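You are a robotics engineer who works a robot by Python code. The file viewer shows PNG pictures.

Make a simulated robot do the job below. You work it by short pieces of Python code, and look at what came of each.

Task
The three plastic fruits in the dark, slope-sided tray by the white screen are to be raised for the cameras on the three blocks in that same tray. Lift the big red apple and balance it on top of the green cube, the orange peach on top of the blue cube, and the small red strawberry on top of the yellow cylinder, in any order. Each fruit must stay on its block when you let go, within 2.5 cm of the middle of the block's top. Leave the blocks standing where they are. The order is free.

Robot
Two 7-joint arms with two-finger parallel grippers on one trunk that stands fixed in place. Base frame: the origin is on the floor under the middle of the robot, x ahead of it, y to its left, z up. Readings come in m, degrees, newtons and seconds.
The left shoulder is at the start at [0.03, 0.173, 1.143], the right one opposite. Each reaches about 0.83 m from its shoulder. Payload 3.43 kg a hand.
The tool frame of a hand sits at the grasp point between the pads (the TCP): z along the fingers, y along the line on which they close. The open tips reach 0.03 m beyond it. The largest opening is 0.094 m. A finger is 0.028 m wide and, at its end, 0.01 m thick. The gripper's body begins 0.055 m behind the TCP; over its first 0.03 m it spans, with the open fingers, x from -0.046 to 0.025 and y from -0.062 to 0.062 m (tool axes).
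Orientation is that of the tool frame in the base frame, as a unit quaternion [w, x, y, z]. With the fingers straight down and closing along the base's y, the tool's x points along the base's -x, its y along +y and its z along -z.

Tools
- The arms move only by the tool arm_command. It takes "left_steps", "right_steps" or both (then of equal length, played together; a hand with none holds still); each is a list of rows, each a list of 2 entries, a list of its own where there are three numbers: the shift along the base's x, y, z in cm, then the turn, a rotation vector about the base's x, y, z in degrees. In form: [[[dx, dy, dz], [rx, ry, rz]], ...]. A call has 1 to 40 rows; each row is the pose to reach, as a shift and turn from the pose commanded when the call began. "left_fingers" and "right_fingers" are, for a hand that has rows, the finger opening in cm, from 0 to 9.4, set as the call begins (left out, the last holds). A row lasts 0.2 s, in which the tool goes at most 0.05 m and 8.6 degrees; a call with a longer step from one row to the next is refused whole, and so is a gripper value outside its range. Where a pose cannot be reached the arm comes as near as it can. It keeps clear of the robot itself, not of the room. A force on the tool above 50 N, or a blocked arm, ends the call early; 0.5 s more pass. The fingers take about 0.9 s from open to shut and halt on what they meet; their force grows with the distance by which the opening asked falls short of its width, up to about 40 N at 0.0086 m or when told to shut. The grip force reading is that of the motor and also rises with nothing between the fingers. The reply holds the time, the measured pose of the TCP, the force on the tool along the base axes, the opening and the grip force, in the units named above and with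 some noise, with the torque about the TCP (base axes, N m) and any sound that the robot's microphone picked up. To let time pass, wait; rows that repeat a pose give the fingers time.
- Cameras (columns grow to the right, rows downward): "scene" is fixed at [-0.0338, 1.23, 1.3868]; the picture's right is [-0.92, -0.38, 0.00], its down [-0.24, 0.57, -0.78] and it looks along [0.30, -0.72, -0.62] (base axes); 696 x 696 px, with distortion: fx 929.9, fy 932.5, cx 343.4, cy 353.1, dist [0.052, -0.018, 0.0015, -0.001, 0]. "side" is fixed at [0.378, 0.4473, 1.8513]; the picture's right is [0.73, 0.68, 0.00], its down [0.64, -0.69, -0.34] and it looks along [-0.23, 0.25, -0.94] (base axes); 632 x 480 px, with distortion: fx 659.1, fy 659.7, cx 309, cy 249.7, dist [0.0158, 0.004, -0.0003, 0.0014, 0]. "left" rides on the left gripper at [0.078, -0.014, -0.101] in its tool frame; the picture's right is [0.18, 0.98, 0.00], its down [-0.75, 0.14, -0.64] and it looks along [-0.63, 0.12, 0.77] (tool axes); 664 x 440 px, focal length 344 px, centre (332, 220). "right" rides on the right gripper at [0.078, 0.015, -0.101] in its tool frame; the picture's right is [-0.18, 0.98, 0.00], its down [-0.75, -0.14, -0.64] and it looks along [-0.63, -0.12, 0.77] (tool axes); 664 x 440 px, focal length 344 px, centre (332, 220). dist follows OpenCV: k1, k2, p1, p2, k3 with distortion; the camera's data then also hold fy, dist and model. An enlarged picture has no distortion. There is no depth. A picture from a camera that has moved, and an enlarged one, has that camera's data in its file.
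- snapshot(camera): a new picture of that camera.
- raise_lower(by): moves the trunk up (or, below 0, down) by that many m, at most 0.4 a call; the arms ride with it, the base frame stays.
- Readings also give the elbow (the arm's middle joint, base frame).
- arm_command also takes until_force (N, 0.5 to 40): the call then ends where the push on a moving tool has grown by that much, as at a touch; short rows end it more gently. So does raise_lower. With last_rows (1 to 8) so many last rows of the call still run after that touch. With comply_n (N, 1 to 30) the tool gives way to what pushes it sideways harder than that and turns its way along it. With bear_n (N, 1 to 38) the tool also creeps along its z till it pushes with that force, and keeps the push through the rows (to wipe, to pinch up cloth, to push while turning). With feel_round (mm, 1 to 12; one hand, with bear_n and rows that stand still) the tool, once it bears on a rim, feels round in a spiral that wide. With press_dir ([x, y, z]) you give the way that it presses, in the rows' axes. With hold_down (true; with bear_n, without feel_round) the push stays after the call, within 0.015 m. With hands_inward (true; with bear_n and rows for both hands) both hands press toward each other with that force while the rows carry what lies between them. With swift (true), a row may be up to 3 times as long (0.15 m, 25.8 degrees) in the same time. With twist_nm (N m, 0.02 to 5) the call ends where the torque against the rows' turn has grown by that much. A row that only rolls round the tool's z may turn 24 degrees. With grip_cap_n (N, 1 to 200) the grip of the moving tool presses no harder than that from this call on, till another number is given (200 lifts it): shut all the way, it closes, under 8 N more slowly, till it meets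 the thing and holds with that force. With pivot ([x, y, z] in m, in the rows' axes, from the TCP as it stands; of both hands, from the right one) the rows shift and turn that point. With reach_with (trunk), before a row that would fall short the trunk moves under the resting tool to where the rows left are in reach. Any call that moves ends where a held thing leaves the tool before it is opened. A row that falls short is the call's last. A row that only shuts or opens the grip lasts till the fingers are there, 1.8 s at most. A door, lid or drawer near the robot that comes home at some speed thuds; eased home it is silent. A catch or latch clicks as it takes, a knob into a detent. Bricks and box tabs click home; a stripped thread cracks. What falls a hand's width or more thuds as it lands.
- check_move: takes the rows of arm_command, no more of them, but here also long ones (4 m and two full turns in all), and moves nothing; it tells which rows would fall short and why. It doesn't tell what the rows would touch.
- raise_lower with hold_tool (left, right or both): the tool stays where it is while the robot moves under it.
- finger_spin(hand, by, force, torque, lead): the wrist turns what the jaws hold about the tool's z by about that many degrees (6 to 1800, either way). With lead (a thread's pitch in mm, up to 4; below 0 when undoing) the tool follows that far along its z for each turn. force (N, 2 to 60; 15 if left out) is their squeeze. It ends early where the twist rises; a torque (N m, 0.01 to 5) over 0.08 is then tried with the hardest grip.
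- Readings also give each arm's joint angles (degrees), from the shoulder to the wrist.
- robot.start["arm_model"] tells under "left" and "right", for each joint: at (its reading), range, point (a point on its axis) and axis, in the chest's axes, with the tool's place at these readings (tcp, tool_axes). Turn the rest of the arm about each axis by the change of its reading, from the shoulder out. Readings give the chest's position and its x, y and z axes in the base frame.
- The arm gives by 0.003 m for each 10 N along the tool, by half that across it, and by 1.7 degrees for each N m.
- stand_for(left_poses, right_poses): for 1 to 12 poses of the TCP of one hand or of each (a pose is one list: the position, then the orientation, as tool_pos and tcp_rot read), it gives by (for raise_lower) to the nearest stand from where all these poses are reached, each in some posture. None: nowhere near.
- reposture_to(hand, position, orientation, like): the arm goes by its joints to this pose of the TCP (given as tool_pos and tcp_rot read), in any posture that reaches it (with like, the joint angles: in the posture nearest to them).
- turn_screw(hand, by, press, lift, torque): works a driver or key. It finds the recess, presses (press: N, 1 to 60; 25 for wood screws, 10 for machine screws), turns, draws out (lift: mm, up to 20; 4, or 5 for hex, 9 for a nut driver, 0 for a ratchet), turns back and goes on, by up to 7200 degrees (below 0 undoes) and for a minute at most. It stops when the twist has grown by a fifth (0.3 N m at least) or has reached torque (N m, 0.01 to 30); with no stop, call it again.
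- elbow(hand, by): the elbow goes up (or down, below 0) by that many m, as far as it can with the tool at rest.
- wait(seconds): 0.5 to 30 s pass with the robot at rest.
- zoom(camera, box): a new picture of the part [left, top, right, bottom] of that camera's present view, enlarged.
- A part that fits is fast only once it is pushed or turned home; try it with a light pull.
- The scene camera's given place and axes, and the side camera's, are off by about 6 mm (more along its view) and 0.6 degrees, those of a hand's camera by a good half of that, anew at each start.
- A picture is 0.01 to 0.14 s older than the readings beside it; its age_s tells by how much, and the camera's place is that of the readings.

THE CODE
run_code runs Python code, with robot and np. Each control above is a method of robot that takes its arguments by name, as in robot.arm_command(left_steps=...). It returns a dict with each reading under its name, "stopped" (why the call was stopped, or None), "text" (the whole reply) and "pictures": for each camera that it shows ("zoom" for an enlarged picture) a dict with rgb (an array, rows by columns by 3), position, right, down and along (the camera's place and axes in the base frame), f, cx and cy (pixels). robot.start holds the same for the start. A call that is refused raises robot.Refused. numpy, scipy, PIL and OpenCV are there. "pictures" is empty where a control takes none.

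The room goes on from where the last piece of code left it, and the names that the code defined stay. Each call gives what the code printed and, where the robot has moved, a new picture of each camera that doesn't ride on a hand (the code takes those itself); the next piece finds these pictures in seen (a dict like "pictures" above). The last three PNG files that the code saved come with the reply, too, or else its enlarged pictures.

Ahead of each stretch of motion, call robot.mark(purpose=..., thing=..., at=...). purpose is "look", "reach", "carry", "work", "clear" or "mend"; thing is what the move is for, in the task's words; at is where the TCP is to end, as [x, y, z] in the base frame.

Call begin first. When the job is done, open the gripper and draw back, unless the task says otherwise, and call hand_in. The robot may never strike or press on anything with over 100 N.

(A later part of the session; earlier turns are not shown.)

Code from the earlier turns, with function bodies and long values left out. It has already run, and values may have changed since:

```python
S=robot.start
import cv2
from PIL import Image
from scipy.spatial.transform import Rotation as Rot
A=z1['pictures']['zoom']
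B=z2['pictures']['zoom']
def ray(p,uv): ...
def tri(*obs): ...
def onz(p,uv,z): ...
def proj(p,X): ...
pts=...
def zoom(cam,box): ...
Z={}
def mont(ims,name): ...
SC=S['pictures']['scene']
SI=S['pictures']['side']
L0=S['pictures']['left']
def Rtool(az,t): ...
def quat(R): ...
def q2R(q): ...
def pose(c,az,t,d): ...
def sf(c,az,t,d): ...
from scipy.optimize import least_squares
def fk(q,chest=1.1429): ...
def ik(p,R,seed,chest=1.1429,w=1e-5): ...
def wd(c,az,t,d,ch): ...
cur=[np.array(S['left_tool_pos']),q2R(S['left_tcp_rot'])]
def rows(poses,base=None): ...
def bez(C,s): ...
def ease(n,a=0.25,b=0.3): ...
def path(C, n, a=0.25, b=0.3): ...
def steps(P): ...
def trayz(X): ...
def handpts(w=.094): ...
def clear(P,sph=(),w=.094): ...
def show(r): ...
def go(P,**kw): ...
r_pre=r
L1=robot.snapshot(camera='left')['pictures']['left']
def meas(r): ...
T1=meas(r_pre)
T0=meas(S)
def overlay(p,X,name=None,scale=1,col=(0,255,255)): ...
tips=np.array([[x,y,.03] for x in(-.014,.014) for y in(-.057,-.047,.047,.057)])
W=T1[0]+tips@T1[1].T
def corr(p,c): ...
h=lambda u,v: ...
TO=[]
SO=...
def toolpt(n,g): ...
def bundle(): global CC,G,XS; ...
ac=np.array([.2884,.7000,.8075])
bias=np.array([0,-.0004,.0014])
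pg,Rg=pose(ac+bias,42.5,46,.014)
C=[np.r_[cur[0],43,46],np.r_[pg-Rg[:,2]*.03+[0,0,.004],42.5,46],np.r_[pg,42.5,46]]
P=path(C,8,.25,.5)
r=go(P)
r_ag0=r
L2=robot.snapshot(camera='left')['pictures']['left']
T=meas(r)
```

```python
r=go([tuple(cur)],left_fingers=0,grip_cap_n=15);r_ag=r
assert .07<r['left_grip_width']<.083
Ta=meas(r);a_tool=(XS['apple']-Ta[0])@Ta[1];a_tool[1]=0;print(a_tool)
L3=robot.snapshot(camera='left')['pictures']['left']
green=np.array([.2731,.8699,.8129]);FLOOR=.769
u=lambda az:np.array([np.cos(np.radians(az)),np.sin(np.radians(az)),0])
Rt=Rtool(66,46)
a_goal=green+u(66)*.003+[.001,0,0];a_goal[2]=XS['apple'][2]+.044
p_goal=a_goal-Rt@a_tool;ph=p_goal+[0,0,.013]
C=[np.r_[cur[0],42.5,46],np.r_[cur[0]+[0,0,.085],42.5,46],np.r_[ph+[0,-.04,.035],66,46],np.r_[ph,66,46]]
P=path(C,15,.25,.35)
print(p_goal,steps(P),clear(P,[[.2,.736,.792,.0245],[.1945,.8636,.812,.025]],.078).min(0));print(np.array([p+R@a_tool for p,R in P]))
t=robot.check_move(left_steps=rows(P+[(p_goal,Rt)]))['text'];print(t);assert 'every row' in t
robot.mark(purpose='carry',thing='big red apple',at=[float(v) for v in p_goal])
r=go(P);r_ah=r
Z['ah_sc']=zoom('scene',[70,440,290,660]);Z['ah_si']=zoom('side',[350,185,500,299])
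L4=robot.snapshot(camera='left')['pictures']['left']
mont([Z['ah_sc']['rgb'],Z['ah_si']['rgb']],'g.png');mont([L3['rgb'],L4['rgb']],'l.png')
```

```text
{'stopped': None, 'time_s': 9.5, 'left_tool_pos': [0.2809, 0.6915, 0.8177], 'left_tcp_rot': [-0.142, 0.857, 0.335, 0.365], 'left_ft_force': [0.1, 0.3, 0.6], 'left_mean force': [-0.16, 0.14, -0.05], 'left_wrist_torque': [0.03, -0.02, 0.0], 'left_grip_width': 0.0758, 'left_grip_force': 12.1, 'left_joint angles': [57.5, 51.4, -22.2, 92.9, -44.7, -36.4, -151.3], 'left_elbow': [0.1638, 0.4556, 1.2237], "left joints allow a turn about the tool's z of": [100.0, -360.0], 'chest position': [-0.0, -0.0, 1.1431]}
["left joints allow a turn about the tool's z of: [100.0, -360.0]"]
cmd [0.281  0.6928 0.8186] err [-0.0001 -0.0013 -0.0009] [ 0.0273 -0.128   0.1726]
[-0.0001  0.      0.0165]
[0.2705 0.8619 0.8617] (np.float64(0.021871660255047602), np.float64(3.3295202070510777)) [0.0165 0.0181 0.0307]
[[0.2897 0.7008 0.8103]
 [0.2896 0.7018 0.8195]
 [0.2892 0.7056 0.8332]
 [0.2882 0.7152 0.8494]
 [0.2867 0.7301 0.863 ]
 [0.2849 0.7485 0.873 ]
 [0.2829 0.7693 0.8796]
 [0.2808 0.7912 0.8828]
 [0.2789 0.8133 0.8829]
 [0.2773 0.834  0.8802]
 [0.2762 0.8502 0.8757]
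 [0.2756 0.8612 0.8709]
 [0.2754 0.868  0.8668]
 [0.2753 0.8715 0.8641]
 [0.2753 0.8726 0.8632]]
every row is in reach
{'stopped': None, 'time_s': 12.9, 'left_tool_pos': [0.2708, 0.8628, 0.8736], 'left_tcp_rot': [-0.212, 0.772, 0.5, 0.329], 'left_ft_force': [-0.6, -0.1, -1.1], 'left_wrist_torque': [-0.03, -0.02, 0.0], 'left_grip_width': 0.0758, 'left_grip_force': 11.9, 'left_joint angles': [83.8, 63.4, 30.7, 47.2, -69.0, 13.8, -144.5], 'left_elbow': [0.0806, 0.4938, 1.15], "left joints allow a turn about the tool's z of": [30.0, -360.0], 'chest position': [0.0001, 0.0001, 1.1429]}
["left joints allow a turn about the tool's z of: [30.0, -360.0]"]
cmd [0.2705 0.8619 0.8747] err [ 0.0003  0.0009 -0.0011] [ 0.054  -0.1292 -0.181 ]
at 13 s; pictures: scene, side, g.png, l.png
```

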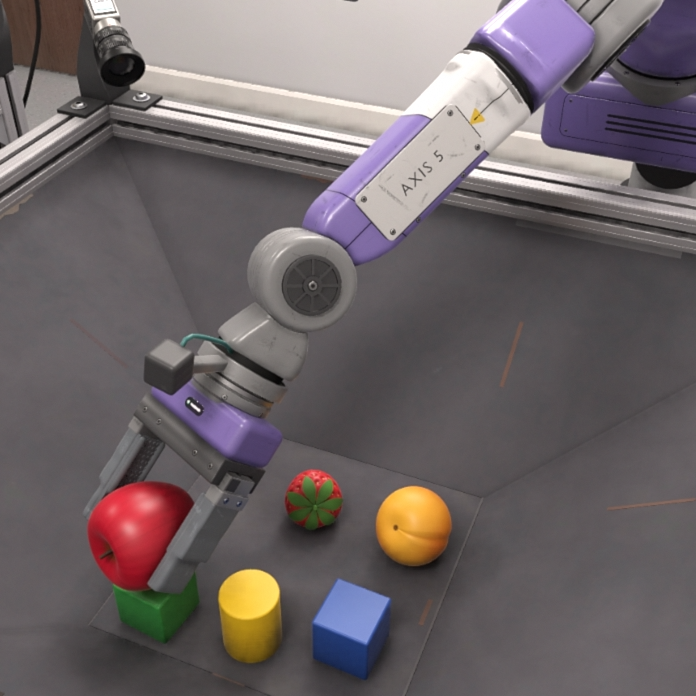

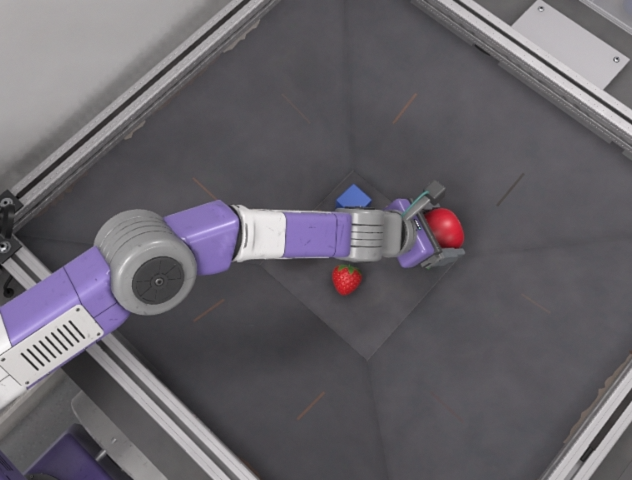

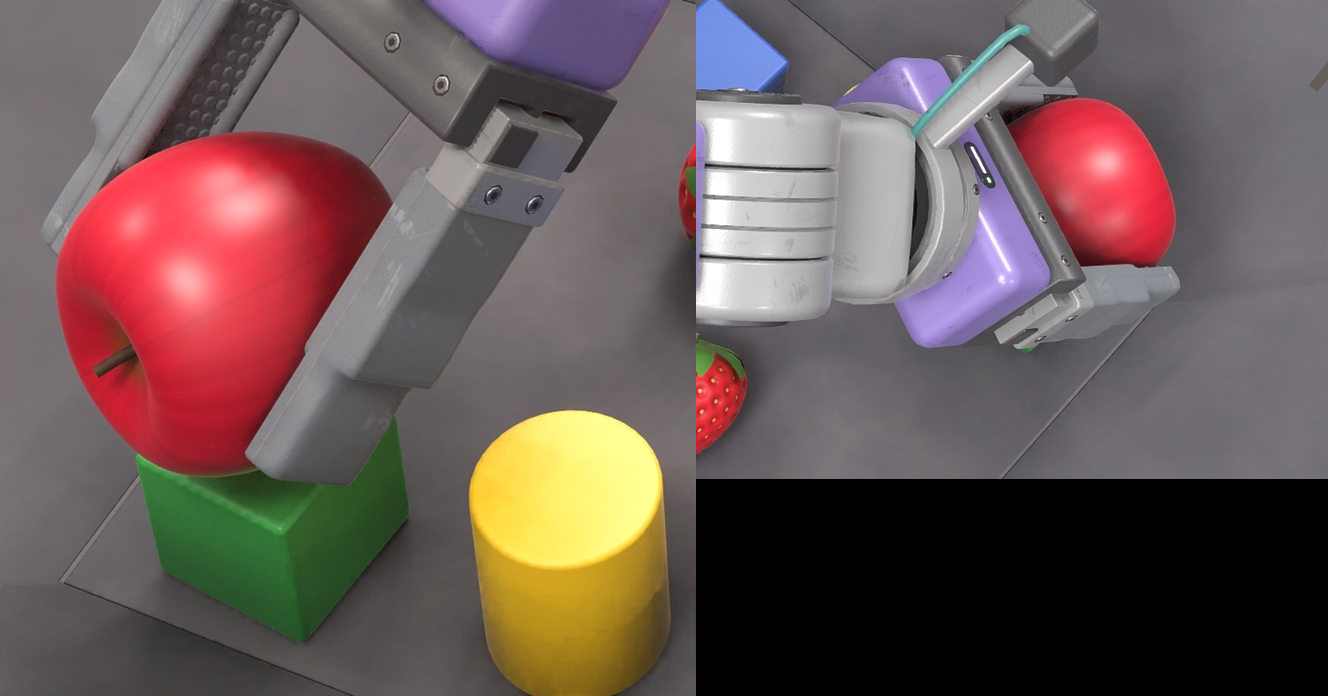

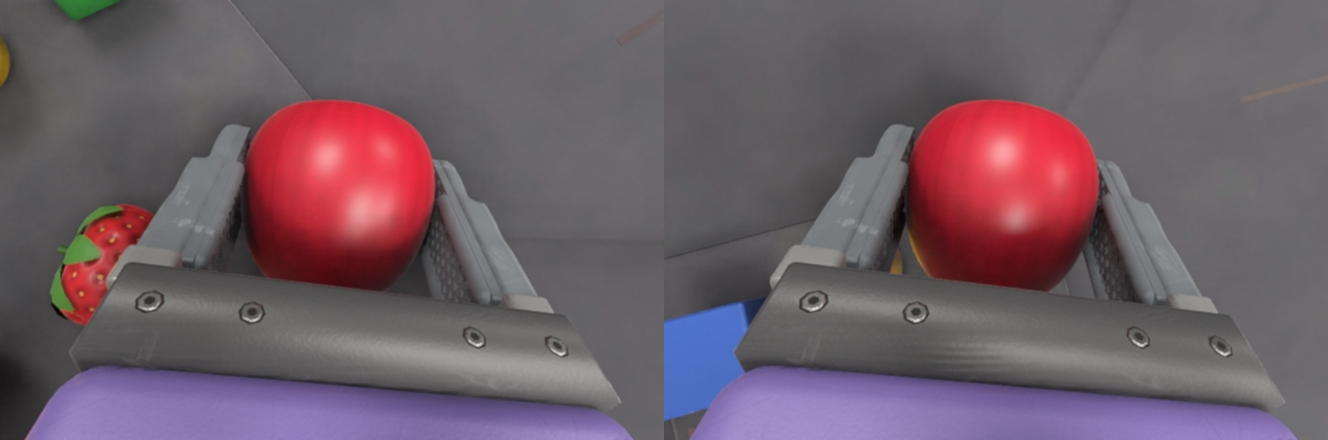

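```python
T2=meas(r_ag0);T3=meas(r_ah)
for n,uu in dict(po=(356,28),pi=(376,71),mi=(429.5,179),mo=(452,227)).items():TO.append((0,Z['ag_sc'],T2,n,uu))
for n,uu in dict(po=(239,298),pi=(238,249),mi=(235,133)).items():TO.append((1,Z['ag_si'],T2,n,uu))
for n,uu in dict(mi=(392.5,42),mo=(441,85)).items():TO.append((0,Z['ah_sc'],T3,n,uu))
for n,uu in dict(po=(369,261),pi=(347,218),mi=(294,116)).items():TO.append((1,Z['ah_si'],T3,n,uu))
SO['sstem'].append((2,L2,h(116,497)))
SO['gb']=[(0,Z['ah_sc'],(410,517)),(2,L2,h(156,42)),(2,L1,h(310,22))]
bundle()
green=np.mean([XS['g_'+k] for k in 'abcd'],0);blue=np.mean([XS['b_'+k] for k in 'abcd'],0)
a_tool=(XS['apple']-Ta[0])@Ta[1];a_tool[1]=0
print('green',green,'blue',blue,'apple now',T3[0]+T3[1]@a_tool)
```

```text
[[-0.0017  0.005  -0.0024  0.0055  0.0007 -0.0012]
 [-0.0001  0.0005 -0.0082  0.0001  0.001   0.0048]
 [-0.0022 -0.0023  0.0005  0.0048 -0.0023 -0.002 ]] [ 0.0241 -0.0635  0.0395  0.0217  0.0138  0.0297  0.0474] 0.6425026152198858 2.293590481050821
yellow [0.1952 0.8622 0.8228]
c1 [0.0726 0.6529 0.7697]
c2 [0.3189 0.8996 0.7697]
g_a [0.2918 0.8445 0.8136]
g_b [0.2491 0.8498 0.8141]
g_c [0.2548 0.892  0.8138]
g_d [0.2982 0.8875 0.8116]
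b_a [0.1424 0.8182 0.814 ]
b_b [0.1002 0.8179 0.8131]
b_c [0.1019 0.8612 0.8137]
b_d [0.1454 0.8599 0.8122]
pstem [0.1195 0.7546 0.8153]
sstem [0.1929 0.7497 0.8017]
astem [0.314  0.7214 0.8092]
peach [0.1106 0.7346 0.8002]
apple [0.289  0.6998 0.8066]
c3 [0.3189 0.6531 0.7672]
bb [0.1432 0.8178 0.7689]
t1 [0.3046 0.5008 0.8578]
t2 [0.3047 0.56   0.8246]
gb [0.2504 0.8492 0.768 ]
green [0.2735 0.8685 0.8133] blue [0.1225 0.8393 0.8132] apple now [0.2756 0.8733 0.8625]
at 13 s; pictures: none, as the robot has not moved
```

```python
dz=[3,6,8.3,9.8,10.8,11.5,12.1,12.7,13.3,13.9,14.5,15.1,15.7]
P=[(cur[0]+np.array([-.0005,-.0015,0])*min(1,d/8)-[0,0,d/1000],cur[1]) for d in dz]
r=go(P,until_force=1.5);r_ad=r
print(r['text'])
Z['ad_sc']=zoom('scene',[70,440,290,660])
L5=robot.snapshot(camera='left')['pictures']['left']
mont([Z['ad_sc']['rgb'],L5['rgb']],'g.png')
```

```text
{'stopped': "stopped in row 7 (left hand): the force on the tool changed by as much as was asked; the commanded pose now lies on the row's line, as far along as the tool got", 'time_s': 14.8, 'left_tool_pos': [0.2711, 0.8597, 0.8632], 'left_tcp_rot': [-0.212, 0.772, 0.5, 0.329], 'left_ft_force': [-0.4, 0.5, 0.5], 'left_wrist_torque': [0.04, 0.01, -0.03], 'left_grip_width': 0.0758, 'left_grip_force': 11.3, 'left_joint angles': [83.2, 64.3, 29.2, 46.9, -69.6, 12.6, -143.1], 'left_elbow': [0.0824, 0.4943, 1.1463], "left joints allow a turn about the tool's z of": [30.0, -360.0], 'chest position': [-0.0, -0.0, 1.1429]}
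["left joints allow a turn about the tool's z of: [30.0, -360.0]", "stopped in row 7 (left hand): the force on the tool changed by as much as was asked; the commanded pose now lies on the row's line, as far along as the tool got"]
cmd [0.2711 0.8597 0.8632] err [0. 0. 0.] [0. 0. 0.]
time_s: 14.8
left_tool_pos: [0.2711, 0.8597, 0.8632]
left_tcp_rot: [-0.212, 0.772, 0.5, 0.329]
left_ft_force: [-0.4, 0.5, 0.5]
left_wrist_torque: [0.04, 0.01, -0.03]
left_grip_width: 0.0758
left_grip_force: 11.3
left_joint angles: [83.2, 64.3, 29.2, 46.9, -69.6, 12.6, -143.1]
left_elbow: [0.0824, 0.4943, 1.1463]
right_tool_pos: [0.4232, 0.0714, 1.0373]
right_tcp_rot: [0.0, 0.0, 1.0, 0.001]
right_ft_force: [-0.2, -0.7, -0.1]
right_wrist_torque: [-0.02, 0.0, 0.01]
right_grip_width: 0.0945
right_grip_force: 0.1
right_joint angles: [-45.1, 45.0, -16.1, 94.4, -6.9, 52.9, 37.2]
right_elbow: [0.2163, -0.0819, 1.3924]
left joints allow a turn about the tool's z of: [30.0, -360.0]
trunk travel left (down, up): [-0.26, 0.15]
chest position: [-0.0, -0.0, 1.1429]
chest axes: [[1.0, 0.0, 0.0], [0.0, 1.0, 0.0], [0.0, 0.0, 1.0]]
stopped in row 7 (left hand): the force on the tool changed by as much as was asked; the commanded pose now lies on the row's line, as far along as the tool got
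at 15 s; pictures: scene, side, g.png
```

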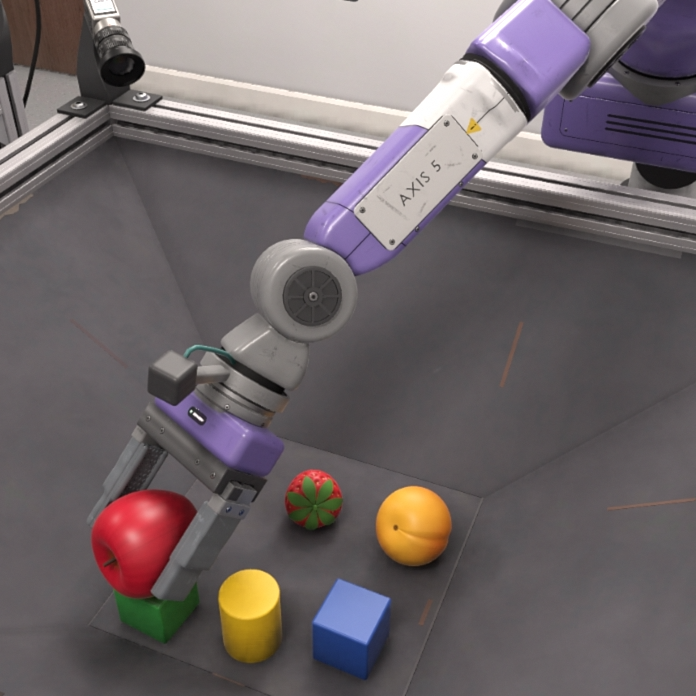

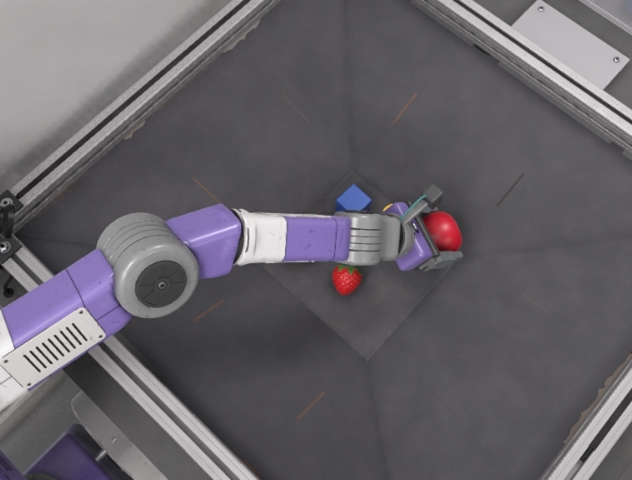

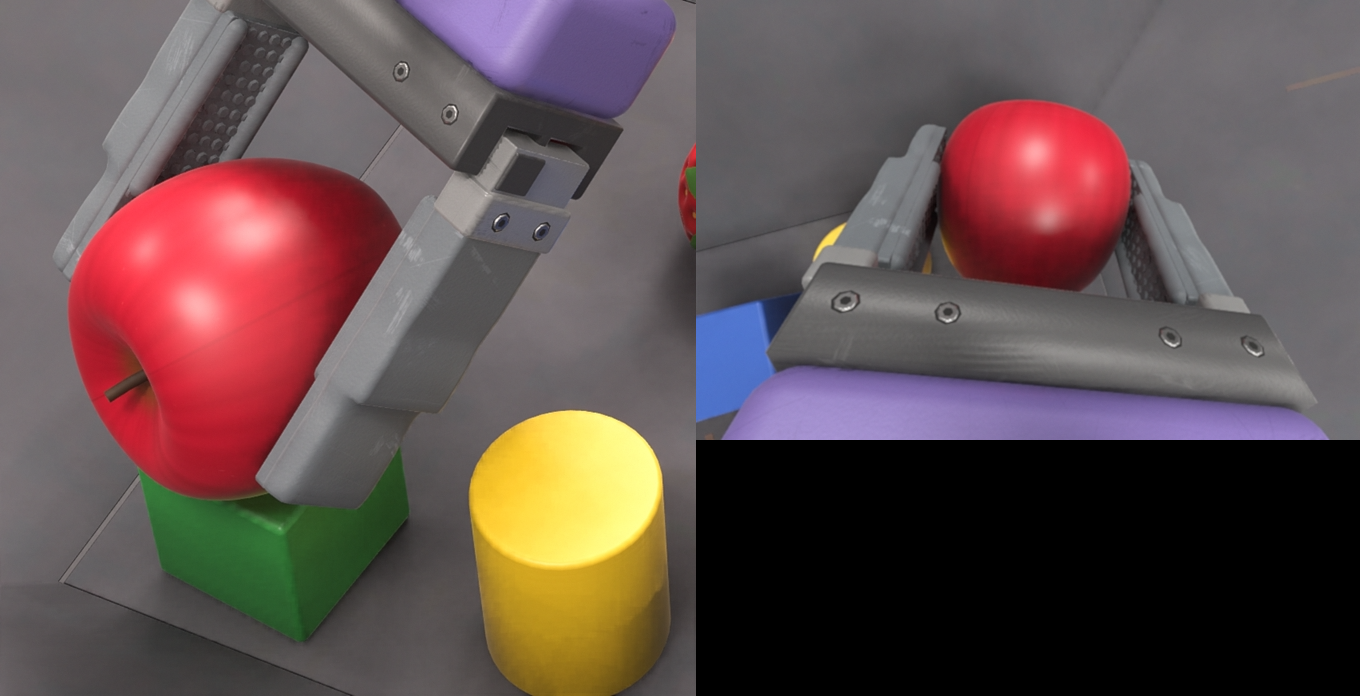

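```python
s=robot.snapshot(camera='left');print(s.keys())
r=robot.wait(seconds=.5);show(r)
fz=r.get('left_mean force',r['left_ft_force'])[2]
if -0.2<fz<3:
    robot.mark(purpose='clear',thing='big red apple',at=[float(v) for v in cur[0]-cur[1][:,2]*.07+[0,0,.02]])
    r=go([tuple(cur)]*2,left_fingers=8.1)
    Z['ar_sc']=zoom('scene',[70,440,290,660])
    L6=robot.snapshot(camera='left')['pictures']['left']
    mont([Z['ar_sc']['rgb'],L6['rgb']],'g.png')
```

```text
dict_keys(['stopped', 'text', 'taken', 'pictures'])
{'stopped': None, 'time_s': 15.3, 'left_tool_pos': [0.2711, 0.8597, 0.8632], 'left_tcp_rot': [-0.212, 0.772, 0.5, 0.329], 'left_ft_force': [0.8, 0.0, -0.6], 'left_mean force': [-0.11, -0.03, -0.19], 'left_wrist_torque': [0.01, 0.04, -0.01], 'left_grip_width': 0.0758, 'left_grip_force': 12.0, 'left_joint angles': [83.2, 64.3, 29.2, 46.9, -69.6, 12.6, -143.1], 'left_elbow': [0.0824, 0.4943, 1.1463], 'chest position': [-0.0, -0.0, 1.1429]}
[]
{'stopped': None, 'time_s': 16.8, 'left_tool_pos': [0.2714, 0.8598, 0.8634], 'left_tcp_rot': [-0.215, 0.77, 0.504, 0.328], 'left_ft_force': [-0.1, 0.7, -0.2], 'left_mean force': [-0.14, -0.18, -0.01], 'left_wrist_torque': [0.01, 0.02, -0.03], 'left_grip_width': 0.0838, 'left_grip_force': 0.0, 'left_joint angles': [82.7, 64.1, 28.0, 46.9, -69.9, 12.5, -141.5], 'left_elbow': [0.0876, 0.4929, 1.1447], "left joints allow a turn about the tool's z of": [30.0, -360.0], 'chest position': [-0.0, -0.0, 1.1429]}
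["left joints allow a turn about the tool's z of: [30.0, -360.0]"]
cmd [0.2711 0.8597 0.8632] err [0.0003 0.0001 0.0002] [0.1059 0.0878 0.6059]
at 17 s; pictures: scene, side, g.png
```

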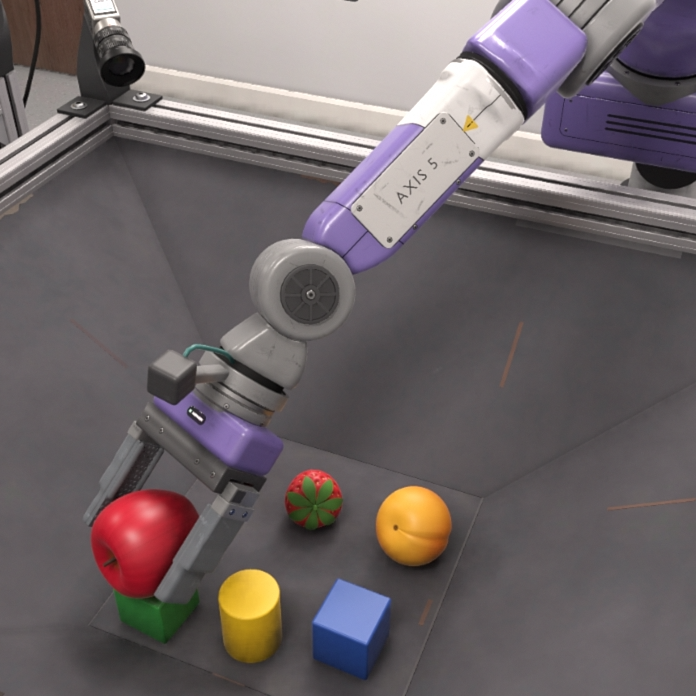

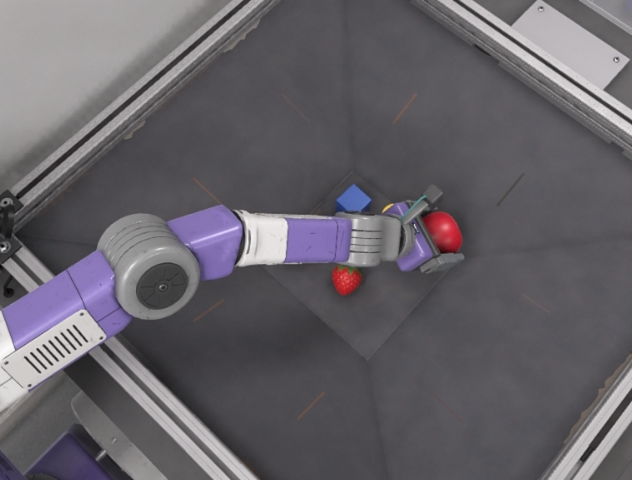

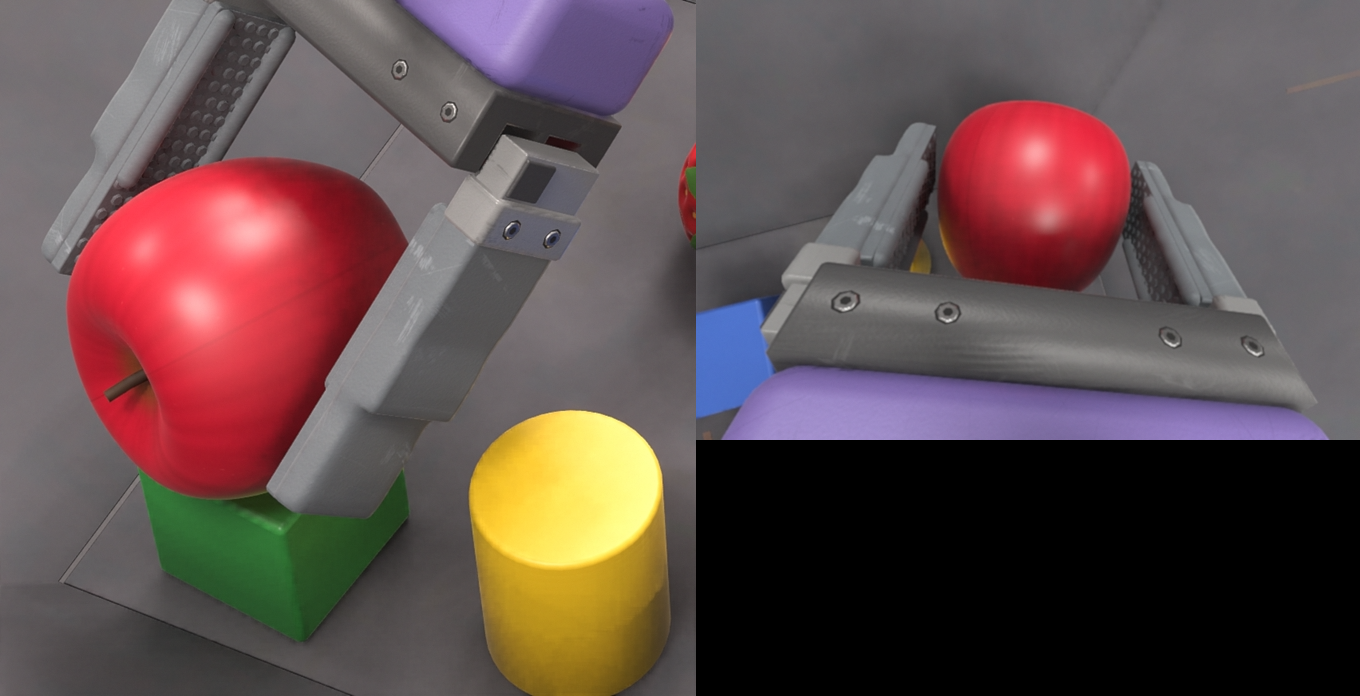

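```python
from scipy import ndimage as ni
def redmask(p,seed):
    im=p['rgb'].astype(int);m=(im[...,0]-im[...,1]>40)&(im[...,0]>1.5*im[...,1])
    m=ni.binary_fill_holes(m);l,n=ni.label(m);return l==l[seed[1],seed[0]]
m=redmask(Z['s_si'],(310,260));yy,xx=np.nonzero(m);Q=np.c_[xx,yy]+.5
# symmetry axis from the two flanks
def sup(a): return (Q@np.array([np.cos(a),np.sin(a)])).max()
def fsym(x):
    a,o=x;return [sup(a+b)-sup(a-b)-2*o*np.sin(b) for b in np.radians(np.arange(10,100,5))]
s=least_squares(fsym,[np.radians(101),-350]);a,o=s.x;print(np.degrees(a),o,np.std(s.fun))
ax=np.array([np.cos(a),np.sin(a)]);pe=np.array([-np.sin(a),np.cos(a)])
l=Q@ax;w=Q@pe-o
prof=[(k,np.ptp(w[(l>=k)&(l<k+6)])) for k in np.arange(l.min(),l.max()-3,6)];print([(int(k),int(v)) for k,v in prof])
ssi=corr(Z['s_si'],CC[1]);ssc=corr(Z['s_sc'],CC[0])
for lk in (135,145,155,165):
    print(lk,ax*lk+pe*o,*tri((ssc,(346,340)),(ssi,ax*lk+pe*o)))
print(l.max(),XS['sstem'],np.array([331,152])@ax,np.array([331,152])@pe-o)
for z in (.775,.778,.781):
    tp=onz(ssi,ax*l.max()+pe*o,z);d=XS['sstem']-tp;print(tp,np.degrees(np.arctan2(d[1],d[0])),np.degrees(np.arcsin(d[2]/np.linalg.norm(d))))
```

```text
103.39177332409952 -358.9739872554485 0.42027191831942345
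[(93, 112), (99, 131), (105, 159), (111, 166), (117, 170), (123, 173), (129, 175), (135, 175), (141, 175), (147, 174), (153, 172), (159, 170), (165, 167), (171, 164), (177, 160), (183, 155), (189, 148), (195, 141), (201, 134), (207, 126), (213, 119), (219, 110), (225, 100), (231, 88), (237, 78), (243, 64), (249, 48), (255, 23)]
135 [317.9461 214.4706] [0.2009 0.735  0.7959] [np.float64(0.00012176166074980488), np.float64(0.00012176166074968527)]
145 [315.63   224.1987] [0.2019 0.733  0.7935] [np.float64(7.419471835884681e-05), np.float64(7.41947183587848e-05)]
155 [313.3139 233.9267] [0.2029 0.731  0.7911] [np.float64(2.6498948461048808e-05), np.float64(2.6498948460978097e-05)]
165 [310.9978 243.6548] [0.2039 0.729  0.7888] [np.float64(2.132617164255738e-05), np.float64(2.1326171642813588e-05)]
258.3540765393957 [0.1929 0.7497 0.8017] 71.20466647707595 1.769710304726118
[0.215  0.7082 0.775 ] 118.0895427805325 29.566534097689086
[0.2155 0.7075 0.778 ] 118.16137763335567 26.31101087162428
[0.2159 0.7067 0.781 ] 118.23068220249505 22.98655720391499
at 17 s; pictures: none, as the robot has not moved
```

```python
from scipy.spatial import cKDTree
m=redmask(Z['a_si'],(300,200));sc=1.08/3934.7
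prof=[((x-336)*sc,m[:,x].sum()/2*sc) for x in range(181,447,4) if m[:,x].any()]
def rev(c,az,el,prof):
    a=u(az)*np.cos(np.radians(el))+[0,0,np.sin(np.radians(el))];b=u(az+90);d=np.cross(a,b)
    th=np.linspace(0,2*np.pi,120)[:,None]
    return np.vstack([c+a*l+r*(np.cos(th)*b+np.sin(th)*d) for l,r in prof])
Td=meas(r_ad);a_now=Td[0]+Td[1]@a_tool;print(a_now)
AT=cKDTree(rev(a_now,67,4,prof))
def aclear(P,w):
    H=handpts(w);return np.array([AT.query(p+H@R.T)[0].min() for p,R in P])
yellow=XS['yellow'];s_c=np.array([.2012,.7344,.7942])
for t in (44,48,52):
  for az in (30,35,40,45,50,60):
    c=yellow+u(az)*.005;c[2]=s_c[2]+.055
    Pp=[pose(c,az,t,.019)]
    print(t,az,aclear(Pp,.049),aclear(Pp,.06),round(wd(c,az,t,.019,1.143),3),clear([pose(s_c,118,t,.019)],[[.1106,.7346,.8,.032]],.07))
```

```text
[0.2759 0.8702 0.8521]
44 30 [0.0062] [0.0059] 0.629 [[0.0056 0.0111]]
44 35 [0.0037] [0.0026] 0.618 [[0.0056 0.0111]]
44 40 [0.0017] [0.0004] 0.609 [[0.0056 0.0111]]
44 45 [0.0007] [0.0003] 0.6 [[0.0056 0.0111]]
44 50 [0.0009] [0.0004] 0.593 [[0.0056 0.0111]]
44 60 [0.0006] [0.0006] 0.581 [[0.0056 0.0111]]
48 30 [0.0064] [0.0061] 0.625 [[0.0054 0.0111]]
48 35 [0.0039] [0.0027] 0.614 [[0.0054 0.0111]]
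48 40 [0.0019] [0.0003] 0.604 [[0.0054 0.0111]]
48 45 [0.0007] [0.0006] 0.595 [[0.0054 0.0111]]
48 50 [0.0012] [0.0007] 0.586 [[0.0054 0.0111]]
48 60 [0.0003] [0.0004] 0.574 [[0.0054 0.0111]]
52 30 [0.0067] [0.0064] 0.623 [[0.0054 0.0112]]
52 35 [0.0042] [0.0031] 0.611 [[0.0054 0.0112]]
52 40 [0.0021] [0.0002] 0.6 [[0.0054 0.0112]]
52 45 [0.0006] [0.0006] 0.59 [[0.0054 0.0112]]
52 50 [0.0009] [0.0004] 0.581 [[0.0054 0.0112]]
52 60 [0.0005] [0.0005] 0.568 [[0.0054 0.0112]]
at 17 s; pictures: none, as the robot has not moved
```

```python
# finger thickness from the start picture: points on the near finger's x=-0.014 edge (base +x side)
gs=corr(Z['g_sc'],CC[0])
for uv in [(196,598),(194,540),(195,487),(182,478),(181,440),(183,400),(180,350),(179,285),(170,275)]:
    o_,d_=ray(gs,uv);X=o_+d_*(T0[0][0]+.013-o_[0])/d_[0];print(uv,(X-T0[0])@T0[1])
for t in (40,46):
  for az in (35,40,60,70,80,85,90,95,100,105,110):
    out=[]
    for off in (0,.003):
        c=yellow+u(az)*.005-u(8)*off;c[2]=s_c[2]+.055
        Pp=[pose(c,az,t,.021)]
        out+=[aclear(Pp,.049)[0],aclear(Pp,.057)[0]]
    print(t,az,np.array(out),round(wd(c,az,t,.021,1.143),3))
```

```text
(196, 598) [-0.0129  0.0595  0.0286]
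(194, 540) [-0.0129  0.0599  0.0151]
(195, 487) [-0.0129  0.0588  0.0036]
(182, 478) [-0.0129  0.0653 -0.0009]
(181, 440) [-0.0129  0.0654 -0.0093]
(183, 400) [-0.0129  0.064  -0.0175]
(180, 350) [-0.0129  0.0649 -0.0286]
(179, 285) [-0.0129  0.0647 -0.0423]
(170, 275) [-0.0129  0.069  -0.0459]
40 35 [0.0049 0.004  0.0077 0.0069] 0.622
40 40 [0.0026 0.0013 0.0056 0.0041] 0.613
40 60 [0.0007 0.0004 0.0022 0.0006] 0.587
40 70 [0.0007 0.0004 0.0034 0.0007] 0.581
40 80 [0.0038 0.0004 0.0066 0.0026] 0.58
40 85 [0.0042 0.0009 0.0068 0.0033] 0.581
40 90 [0.0024 0.0001 0.0052 0.0016] 0.584
40 95 [0.0006 0.0005 0.0035 0.0005] 0.588
40 100 [0.0007 0.0004 0.0015 0.0007] 0.593
40 105 [0.0003 0.0005 0.0004 0.0001] 0.6
40 110 [0.0002 0.0004 0.0004 0.0006] 0.607
46 35 [0.0052 0.0043 0.008  0.0072] 0.614
46 40 [0.0029 0.0017 0.0059 0.0044] 0.604
46 60 [0.0009 0.0006 0.0023 0.0006] 0.575
46 70 [0.0008 0.0006 0.0035 0.0004] 0.568
46 80 [0.0038 0.0002 0.0067 0.0027] 0.567
46 85 [0.004  0.0007 0.0069 0.0034] 0.569
46 90 [0.0022 0.0005 0.005  0.0014] 0.572
46 95 [0.0004 0.0005 0.0031 0.0003] 0.576
46 100 [0.0004 0.0003 0.0012 0.0005] 0.582
46 105 [0.0005 0.0003 0.0003 0.0006] 0.589
46 110 [0.0004 0.0004 0.0005 0.0003] 0.598
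at 17 s; pictures: none, as the robot has not moved
```

```python
s_tool=np.array([.002,0,.0205]);ST=50
Rs=Rtool(118,ST);ps=s_c-Rs@s_tool
Ry=Rtool(38,ST);yc=yellow.copy();yc[2]=s_c[2]+.055;py=yc-Ry@s_tool
print('place clearance',aclear([(py,Ry),(py+[0,0,.01],Ry),(py+[0,0,.02],Ry)],.057),'pick',clear([(ps,Rs)],[[.1106,.7346,.8,.032]],.068))
back=cur[0]-cur[1][:,2]*.06
P1=path([np.r_[cur[0],66,46],np.r_[back,66,46]],6,.6,.3)
pre=ps-Rs[:,2]*.05+[0,0,.014]
P2=path([np.r_[back,66,46],np.r_[.24,.75,.93,82,47],np.r_[.235,.675,.905,116,50],np.r_[pre,118,50]],13,.2,.35)
sph=[[.1106,.7346,.8,.032],[.202,.733,.793,.026],[.195,.862,.812,.025]]
print(aclear(P1+P2,.092));print(clear(P1+P2,sph,.092).T)
up=np.array([0,0,.05])
rest=[(ps,Rs),(ps+up*1.4,Rs),(py+up*.4-u(38)*.02,Ry),(py,Ry),(py-Ry[:,2]*.05,Ry),pose([.1106,.7346,.83],55,42,.05),pose([.1106,.7346,.8],55,42,.017),pose([.1106,.7346,.86],55,42,.017),pose([.1225,.8393,.844],50,42,.017)]
t=robot.check_move(left_steps=rows(P1+P2+rest))['text'];print(t)
assert 'every row' in t and clear(P2,sph,.092).min()>.015
r=go(P1,left_fingers=9.0)
robot.mark(purpose='reach',thing='small red strawberry',at=[float(v) for v in ps])
print(steps(P2))
r=go(P2,left_fingers=6.6);r_sp=r
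L7=robot.snapshot(camera='left')['pictures']['left']
overlay(corr(L7,CC[2]),[s_c,s_c+u(28)*.0245,s_c-u(28)*.0245,XS['sstem'],XS['peach'],XS['pstem'],XS['bb'],XS['gb']],'l.png',2)
```

```text
place clearance [0.0085 0.0099 0.0131] pick [[0.0048 0.0134]]
[0.0068 0.0068 0.0073 0.0124 0.0201 0.0232 0.026  0.0344 0.0462 0.0569
 0.0663 0.0743 0.0795 0.0834 0.0859 0.0868 0.0867 0.0863 0.086 ]
[[0.0575 0.0641 0.0751 0.089  0.0994 0.1029 0.1044 0.1081 0.1119 0.113
  0.1111 0.1064 0.099  0.0892 0.0752 0.0616 0.0526 0.0475 0.0458]
 [0.0968 0.0967 0.0969 0.097  0.0989 0.0999 0.0992 0.098  0.1    0.0919
  0.0802 0.0728 0.0691 0.0676 0.0653 0.0605 0.0554 0.0518 0.0506]
 [0.0785 0.079  0.0809 0.0859 0.0921 0.0945 0.0949 0.0962 0.0893 0.0759
  0.0657 0.0592 0.0557 0.0538 0.0515 0.0483 0.0449 0.0423 0.0412]
 [0.0202 0.0202 0.0208 0.0265 0.0351 0.0386 0.0406 0.0484 0.0644 0.0842
  0.1025 0.1177 0.1315 0.1316 0.1285 0.1246 0.1209 0.1183 0.1174]]
every row is in reach
{'stopped': None, 'time_s': 18.4, 'left_tool_pos': [0.2539, 0.8194, 0.9053], 'left_tcp_rot': [-0.215, 0.772, 0.502, 0.325], 'left_ft_force': [0.3, -1.2, -0.3], 'left_wrist_torque': [0.03, -0.02, -0.04], 'left_grip_width': 0.09, 'left_grip_force': 0.0, 'left_joint angles': [63.6, 47.6, -15.3, 71.4, -63.2, -7.9, -116.9], 'left_elbow': [0.14, 0.4631, 1.2421], "left joints allow a turn about the tool's z of": [140.0, -360.0], 'chest position': [-0.0, -0.0, 1.1429]}
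["left joints allow a turn about the tool's z of: [140.0, -360.0]"]
cmd [0.2533 0.8203 0.9048] err [ 0.0006 -0.0009  0.0005] [0.0145 0.3483 0.2062]
(np.float64(0.021734055388508873), np.float64(7.156421166426848))
{'stopped': None, 'time_s': 21.4, 'left_tool_pos': [0.2268, 0.6868, 0.8515], 'left_tcp_rot': [-0.362, 0.466, 0.778, 0.217], 'left_ft_force': [0.7, -0.2, -0.7], 'left_wrist_torque': [0.0, 0.02, 0.0], 'left_grip_width': 0.0665, 'left_grip_force': 0.0, 'left_joint angles': [16.1, 76.4, -71.1, 90.2, 6.7, 11.0, -97.0], 'left_elbow': [0.3222, 0.3092, 1.1651], "left joints allow a turn about the tool's z of": [140.0, -320.0], 'chest position': [0.0001, -0.0, 1.1429]}
["left joints allow a turn about the tool's z of: [140.0, -320.0]"]
cmd [0.2272 0.6856 0.852 ] err [-0.0004  0.0012 -0.0005] [-0.0687 -0.0541  0.152 ]
at 21 s; pictures: scene, side, l.png
```

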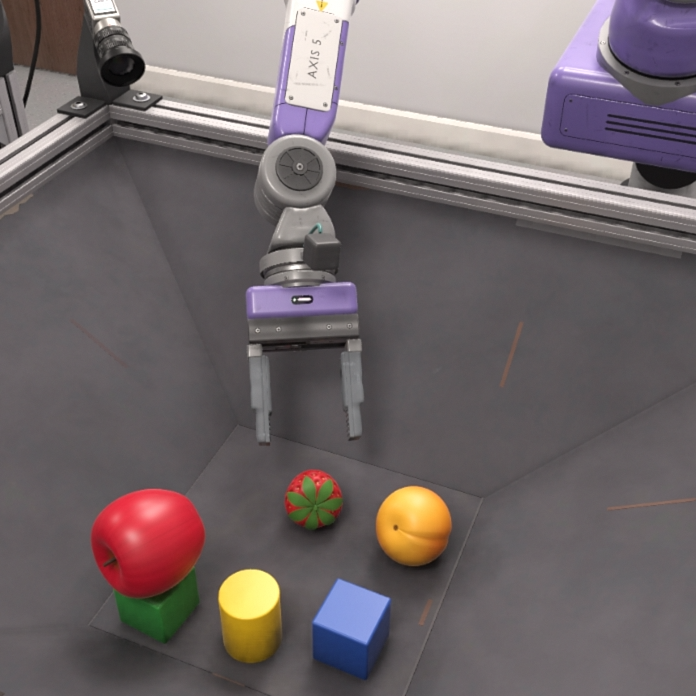

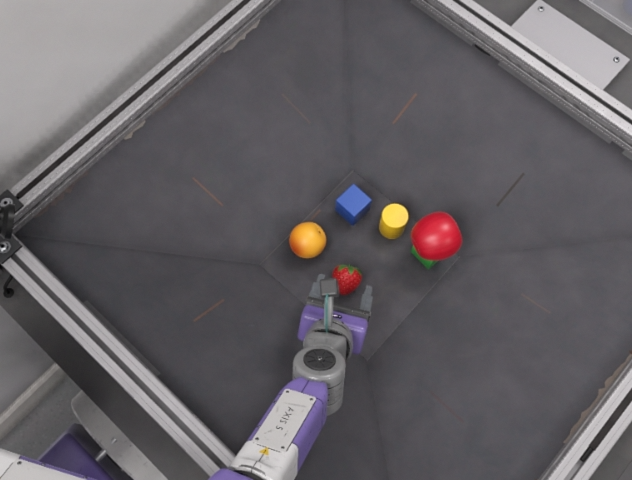

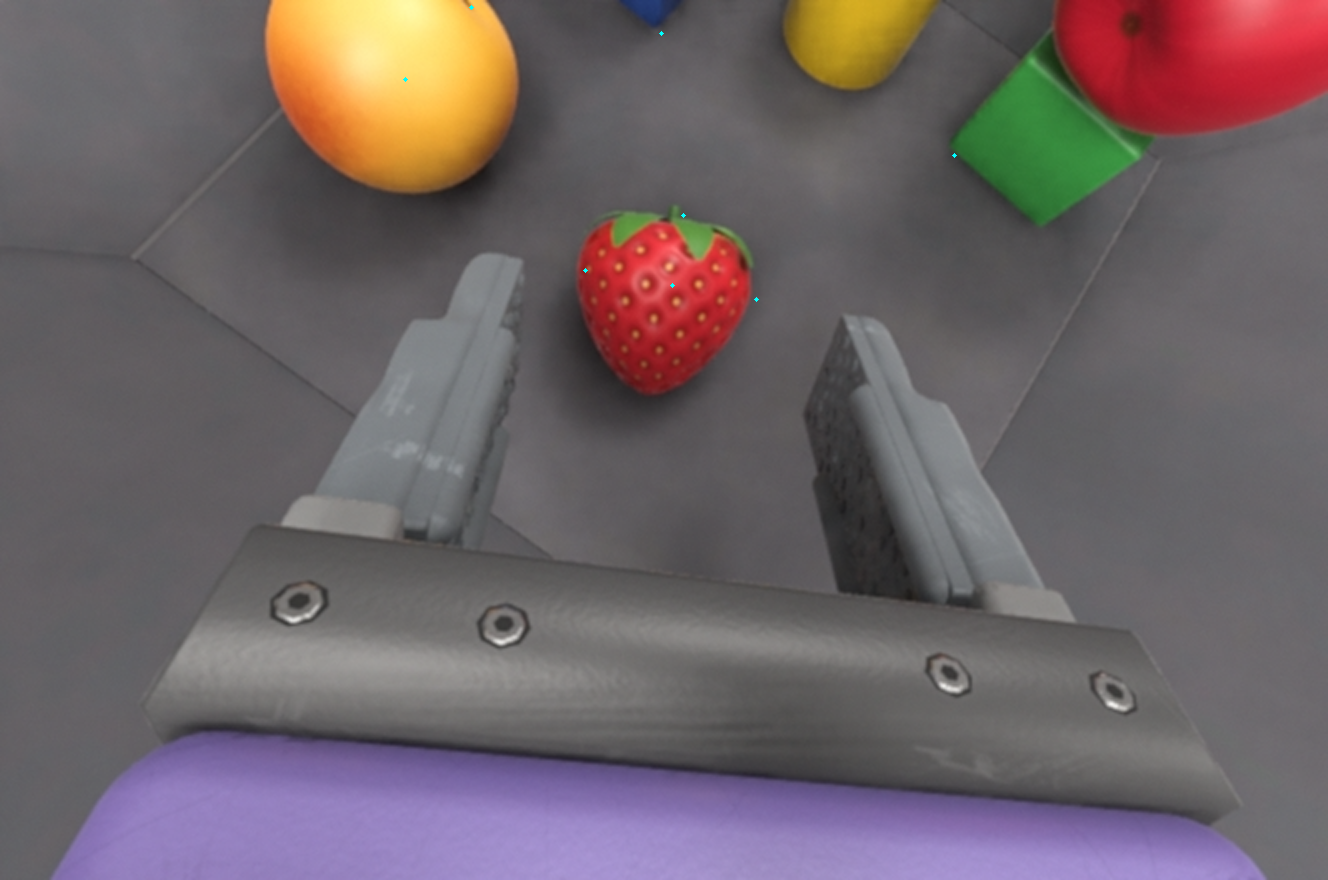

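```python
T4=meas(r_sp)
Z['sp_sc']=zoom('scene',[220,290,390,460]);Z['sp_si']=zoom('side',[275,258,395,349])
def hp(T,w): 
    X=[toolpt(n,G) for n in('po','pi','mi','mo')]+[[x,s*(w/2+.0004),G[5]] for x in(-G[4],G[4]) for s in(-1,1)]
    return T[0]+np.array(X)@T[1].T
W=hp(T4,.0665)
mont([overlay(corr(Z['sp_sc'],CC[0]),W),overlay(corr(Z['sp_si'],CC[1]),W)],'g.png')
print(proj(corr(Z['sp_sc'],CC[0]),W),proj(corr(Z['sp_si'],CC[1]),W))
Z['a2_sc']=zoom('scene',[80,470,300,690]);Z['a2_si']=zoom('side',[360,190,480,281])
Xa=rev(a_now,67,4,prof[::4])[::3]
cyl=yellow+.022*np.array([u(a) for a in range(0,360,15)])
mont([overlay(corr(Z['a2_sc'],CC[0]),np.vstack([Xa,cyl])),overlay(corr(Z['a2_si'],CC[1]),np.vstack([Xa,cyl]))],'a.png')
```

```text
[[153.784  171.6692]
 [239.3102 166.8779]
 [446.8927 155.2489]
 [531.4135 150.5139]
 [524.2459 616.5553]
 [209.4669 637.162 ]
 [533.3599 600.9348]
 [207.8076 622.1476]] [[469.004  287.4918]
 [407.2765 272.1961]
 [257.3629 235.0487]
 [196.2851 219.9141]
 [250.573  159.049 ]
 [461.8604 211.0104]
 [265.8773  85.5726]
 [480.0633 137.8319]]
at 21 s; pictures: g.png, a.png
```

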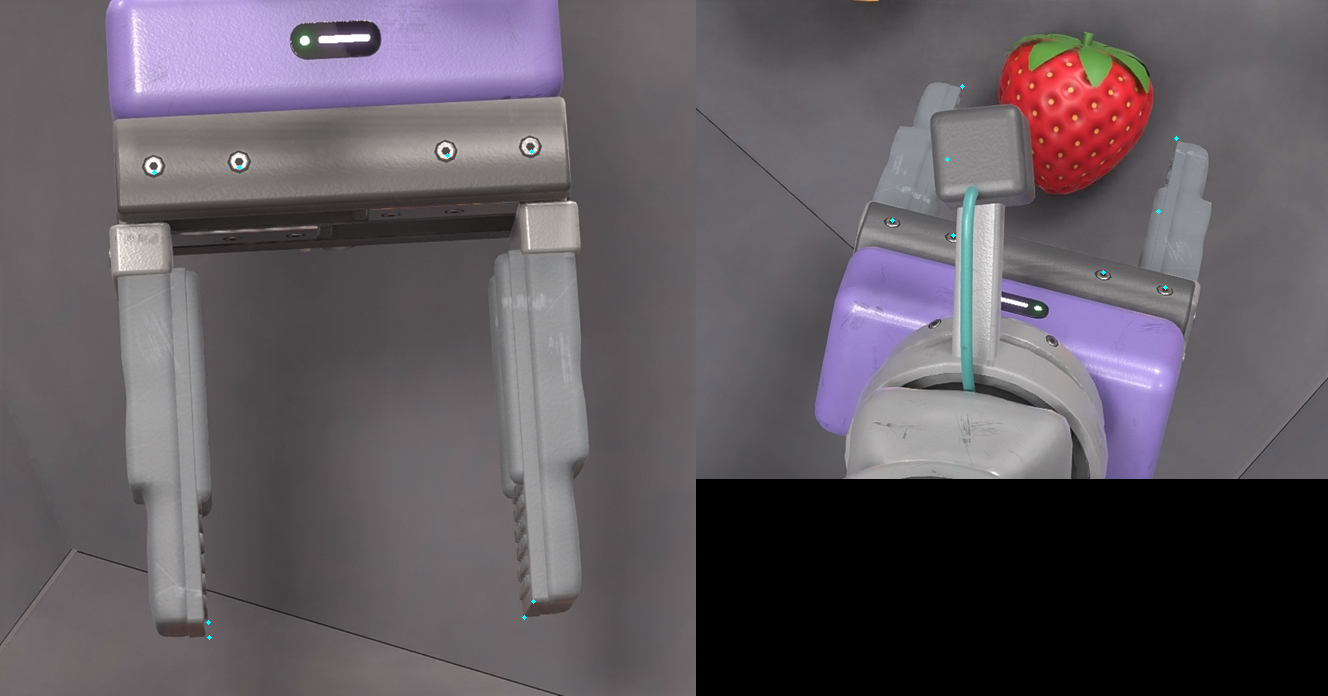

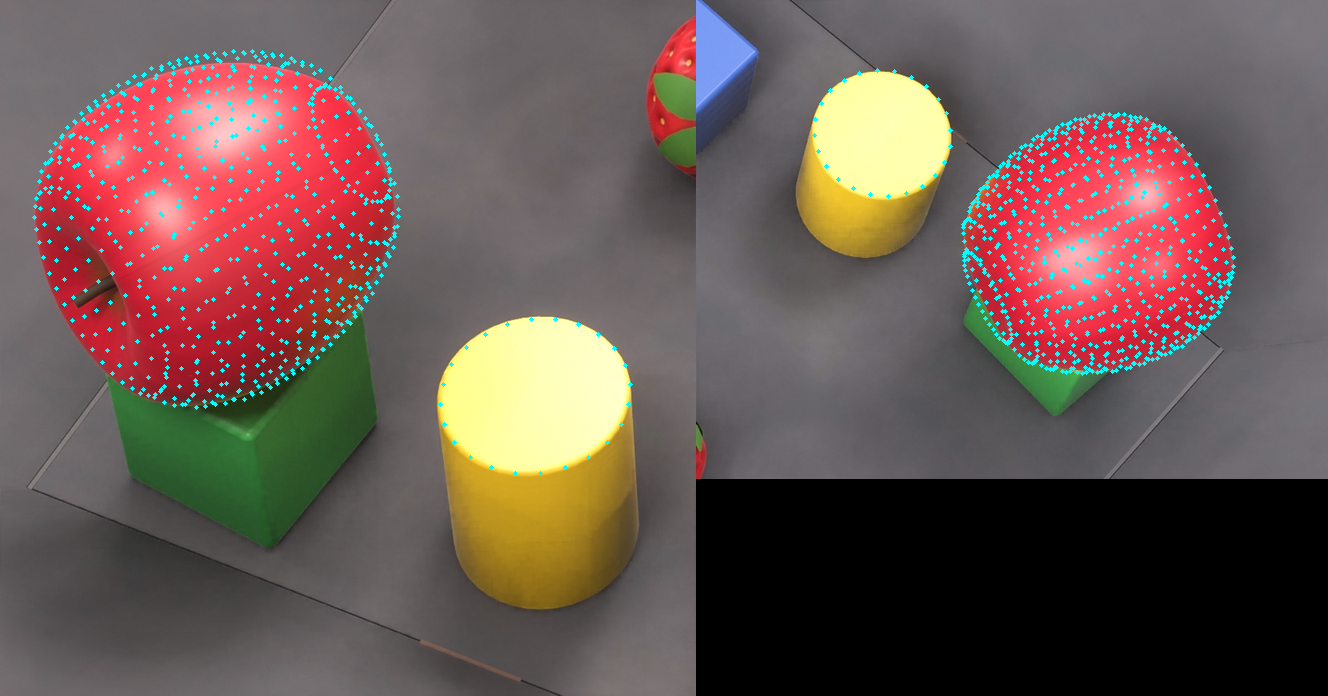

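```python
pg=ps+u(118)*.0005-u(28)*.0005+[0,0,.0003]
P=path([np.r_[cur[0],118,50],np.r_[pg-Rs[:,2]*.018+[0,0,.005],118,50],np.r_[pg,118,50]],7,.25,.55)
r=go(P);r_sg0=r
Z['sg_sc']=zoom('scene',[230,390,400,560]);Z['sg_si']=zoom('side',[285,240,405,331])
L8=robot.snapshot(camera='left')['pictures']['left']
T=meas(r);W=hp(T,.0665)
mont([overlay(corr(Z['sg_sc'],CC[0]),W),overlay(corr(Z['sg_si'],CC[1]),W)],'g.png');overlay(corr(L8,CC[2]),[s_c,s_c+u(28)*.0245,s_c-u(28)*.0245,s_c+u(28)*.0335,XS['sstem']],'l.png',2)
print('berry in tool',(s_c-T[0])@T[1])
```

```text
{'stopped': None, 'time_s': 23.2, 'left_tool_pos': [0.2067, 0.7199, 0.8059], 'left_tcp_rot': [-0.361, 0.467, 0.778, 0.217], 'left_ft_force': [-0.7, -0.1, 0.3], 'left_wrist_torque': [0.02, 0.02, 0.01], 'left_grip_width': 0.0665, 'left_grip_force': 0.1, 'left_joint angles': [25.5, 81.4, -69.1, 80.0, 6.7, 10.8, -95.5], 'left_elbow': [0.306, 0.3425, 1.1192], "left joints allow a turn about the tool's z of": [130.0, -310.0], 'chest position': [-0.0, -0.0, 1.1429]}
["left joints allow a turn about the tool's z of: [130.0, -310.0]"]
cmd [0.2085 0.7196 0.8061] err [-0.0018  0.0003 -0.0002] [-0.1637 -0.1181  0.0381]
berry in tool [0.001  0.002  0.0193]
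at 23 s; pictures: scene, side, g.png, l.png
```

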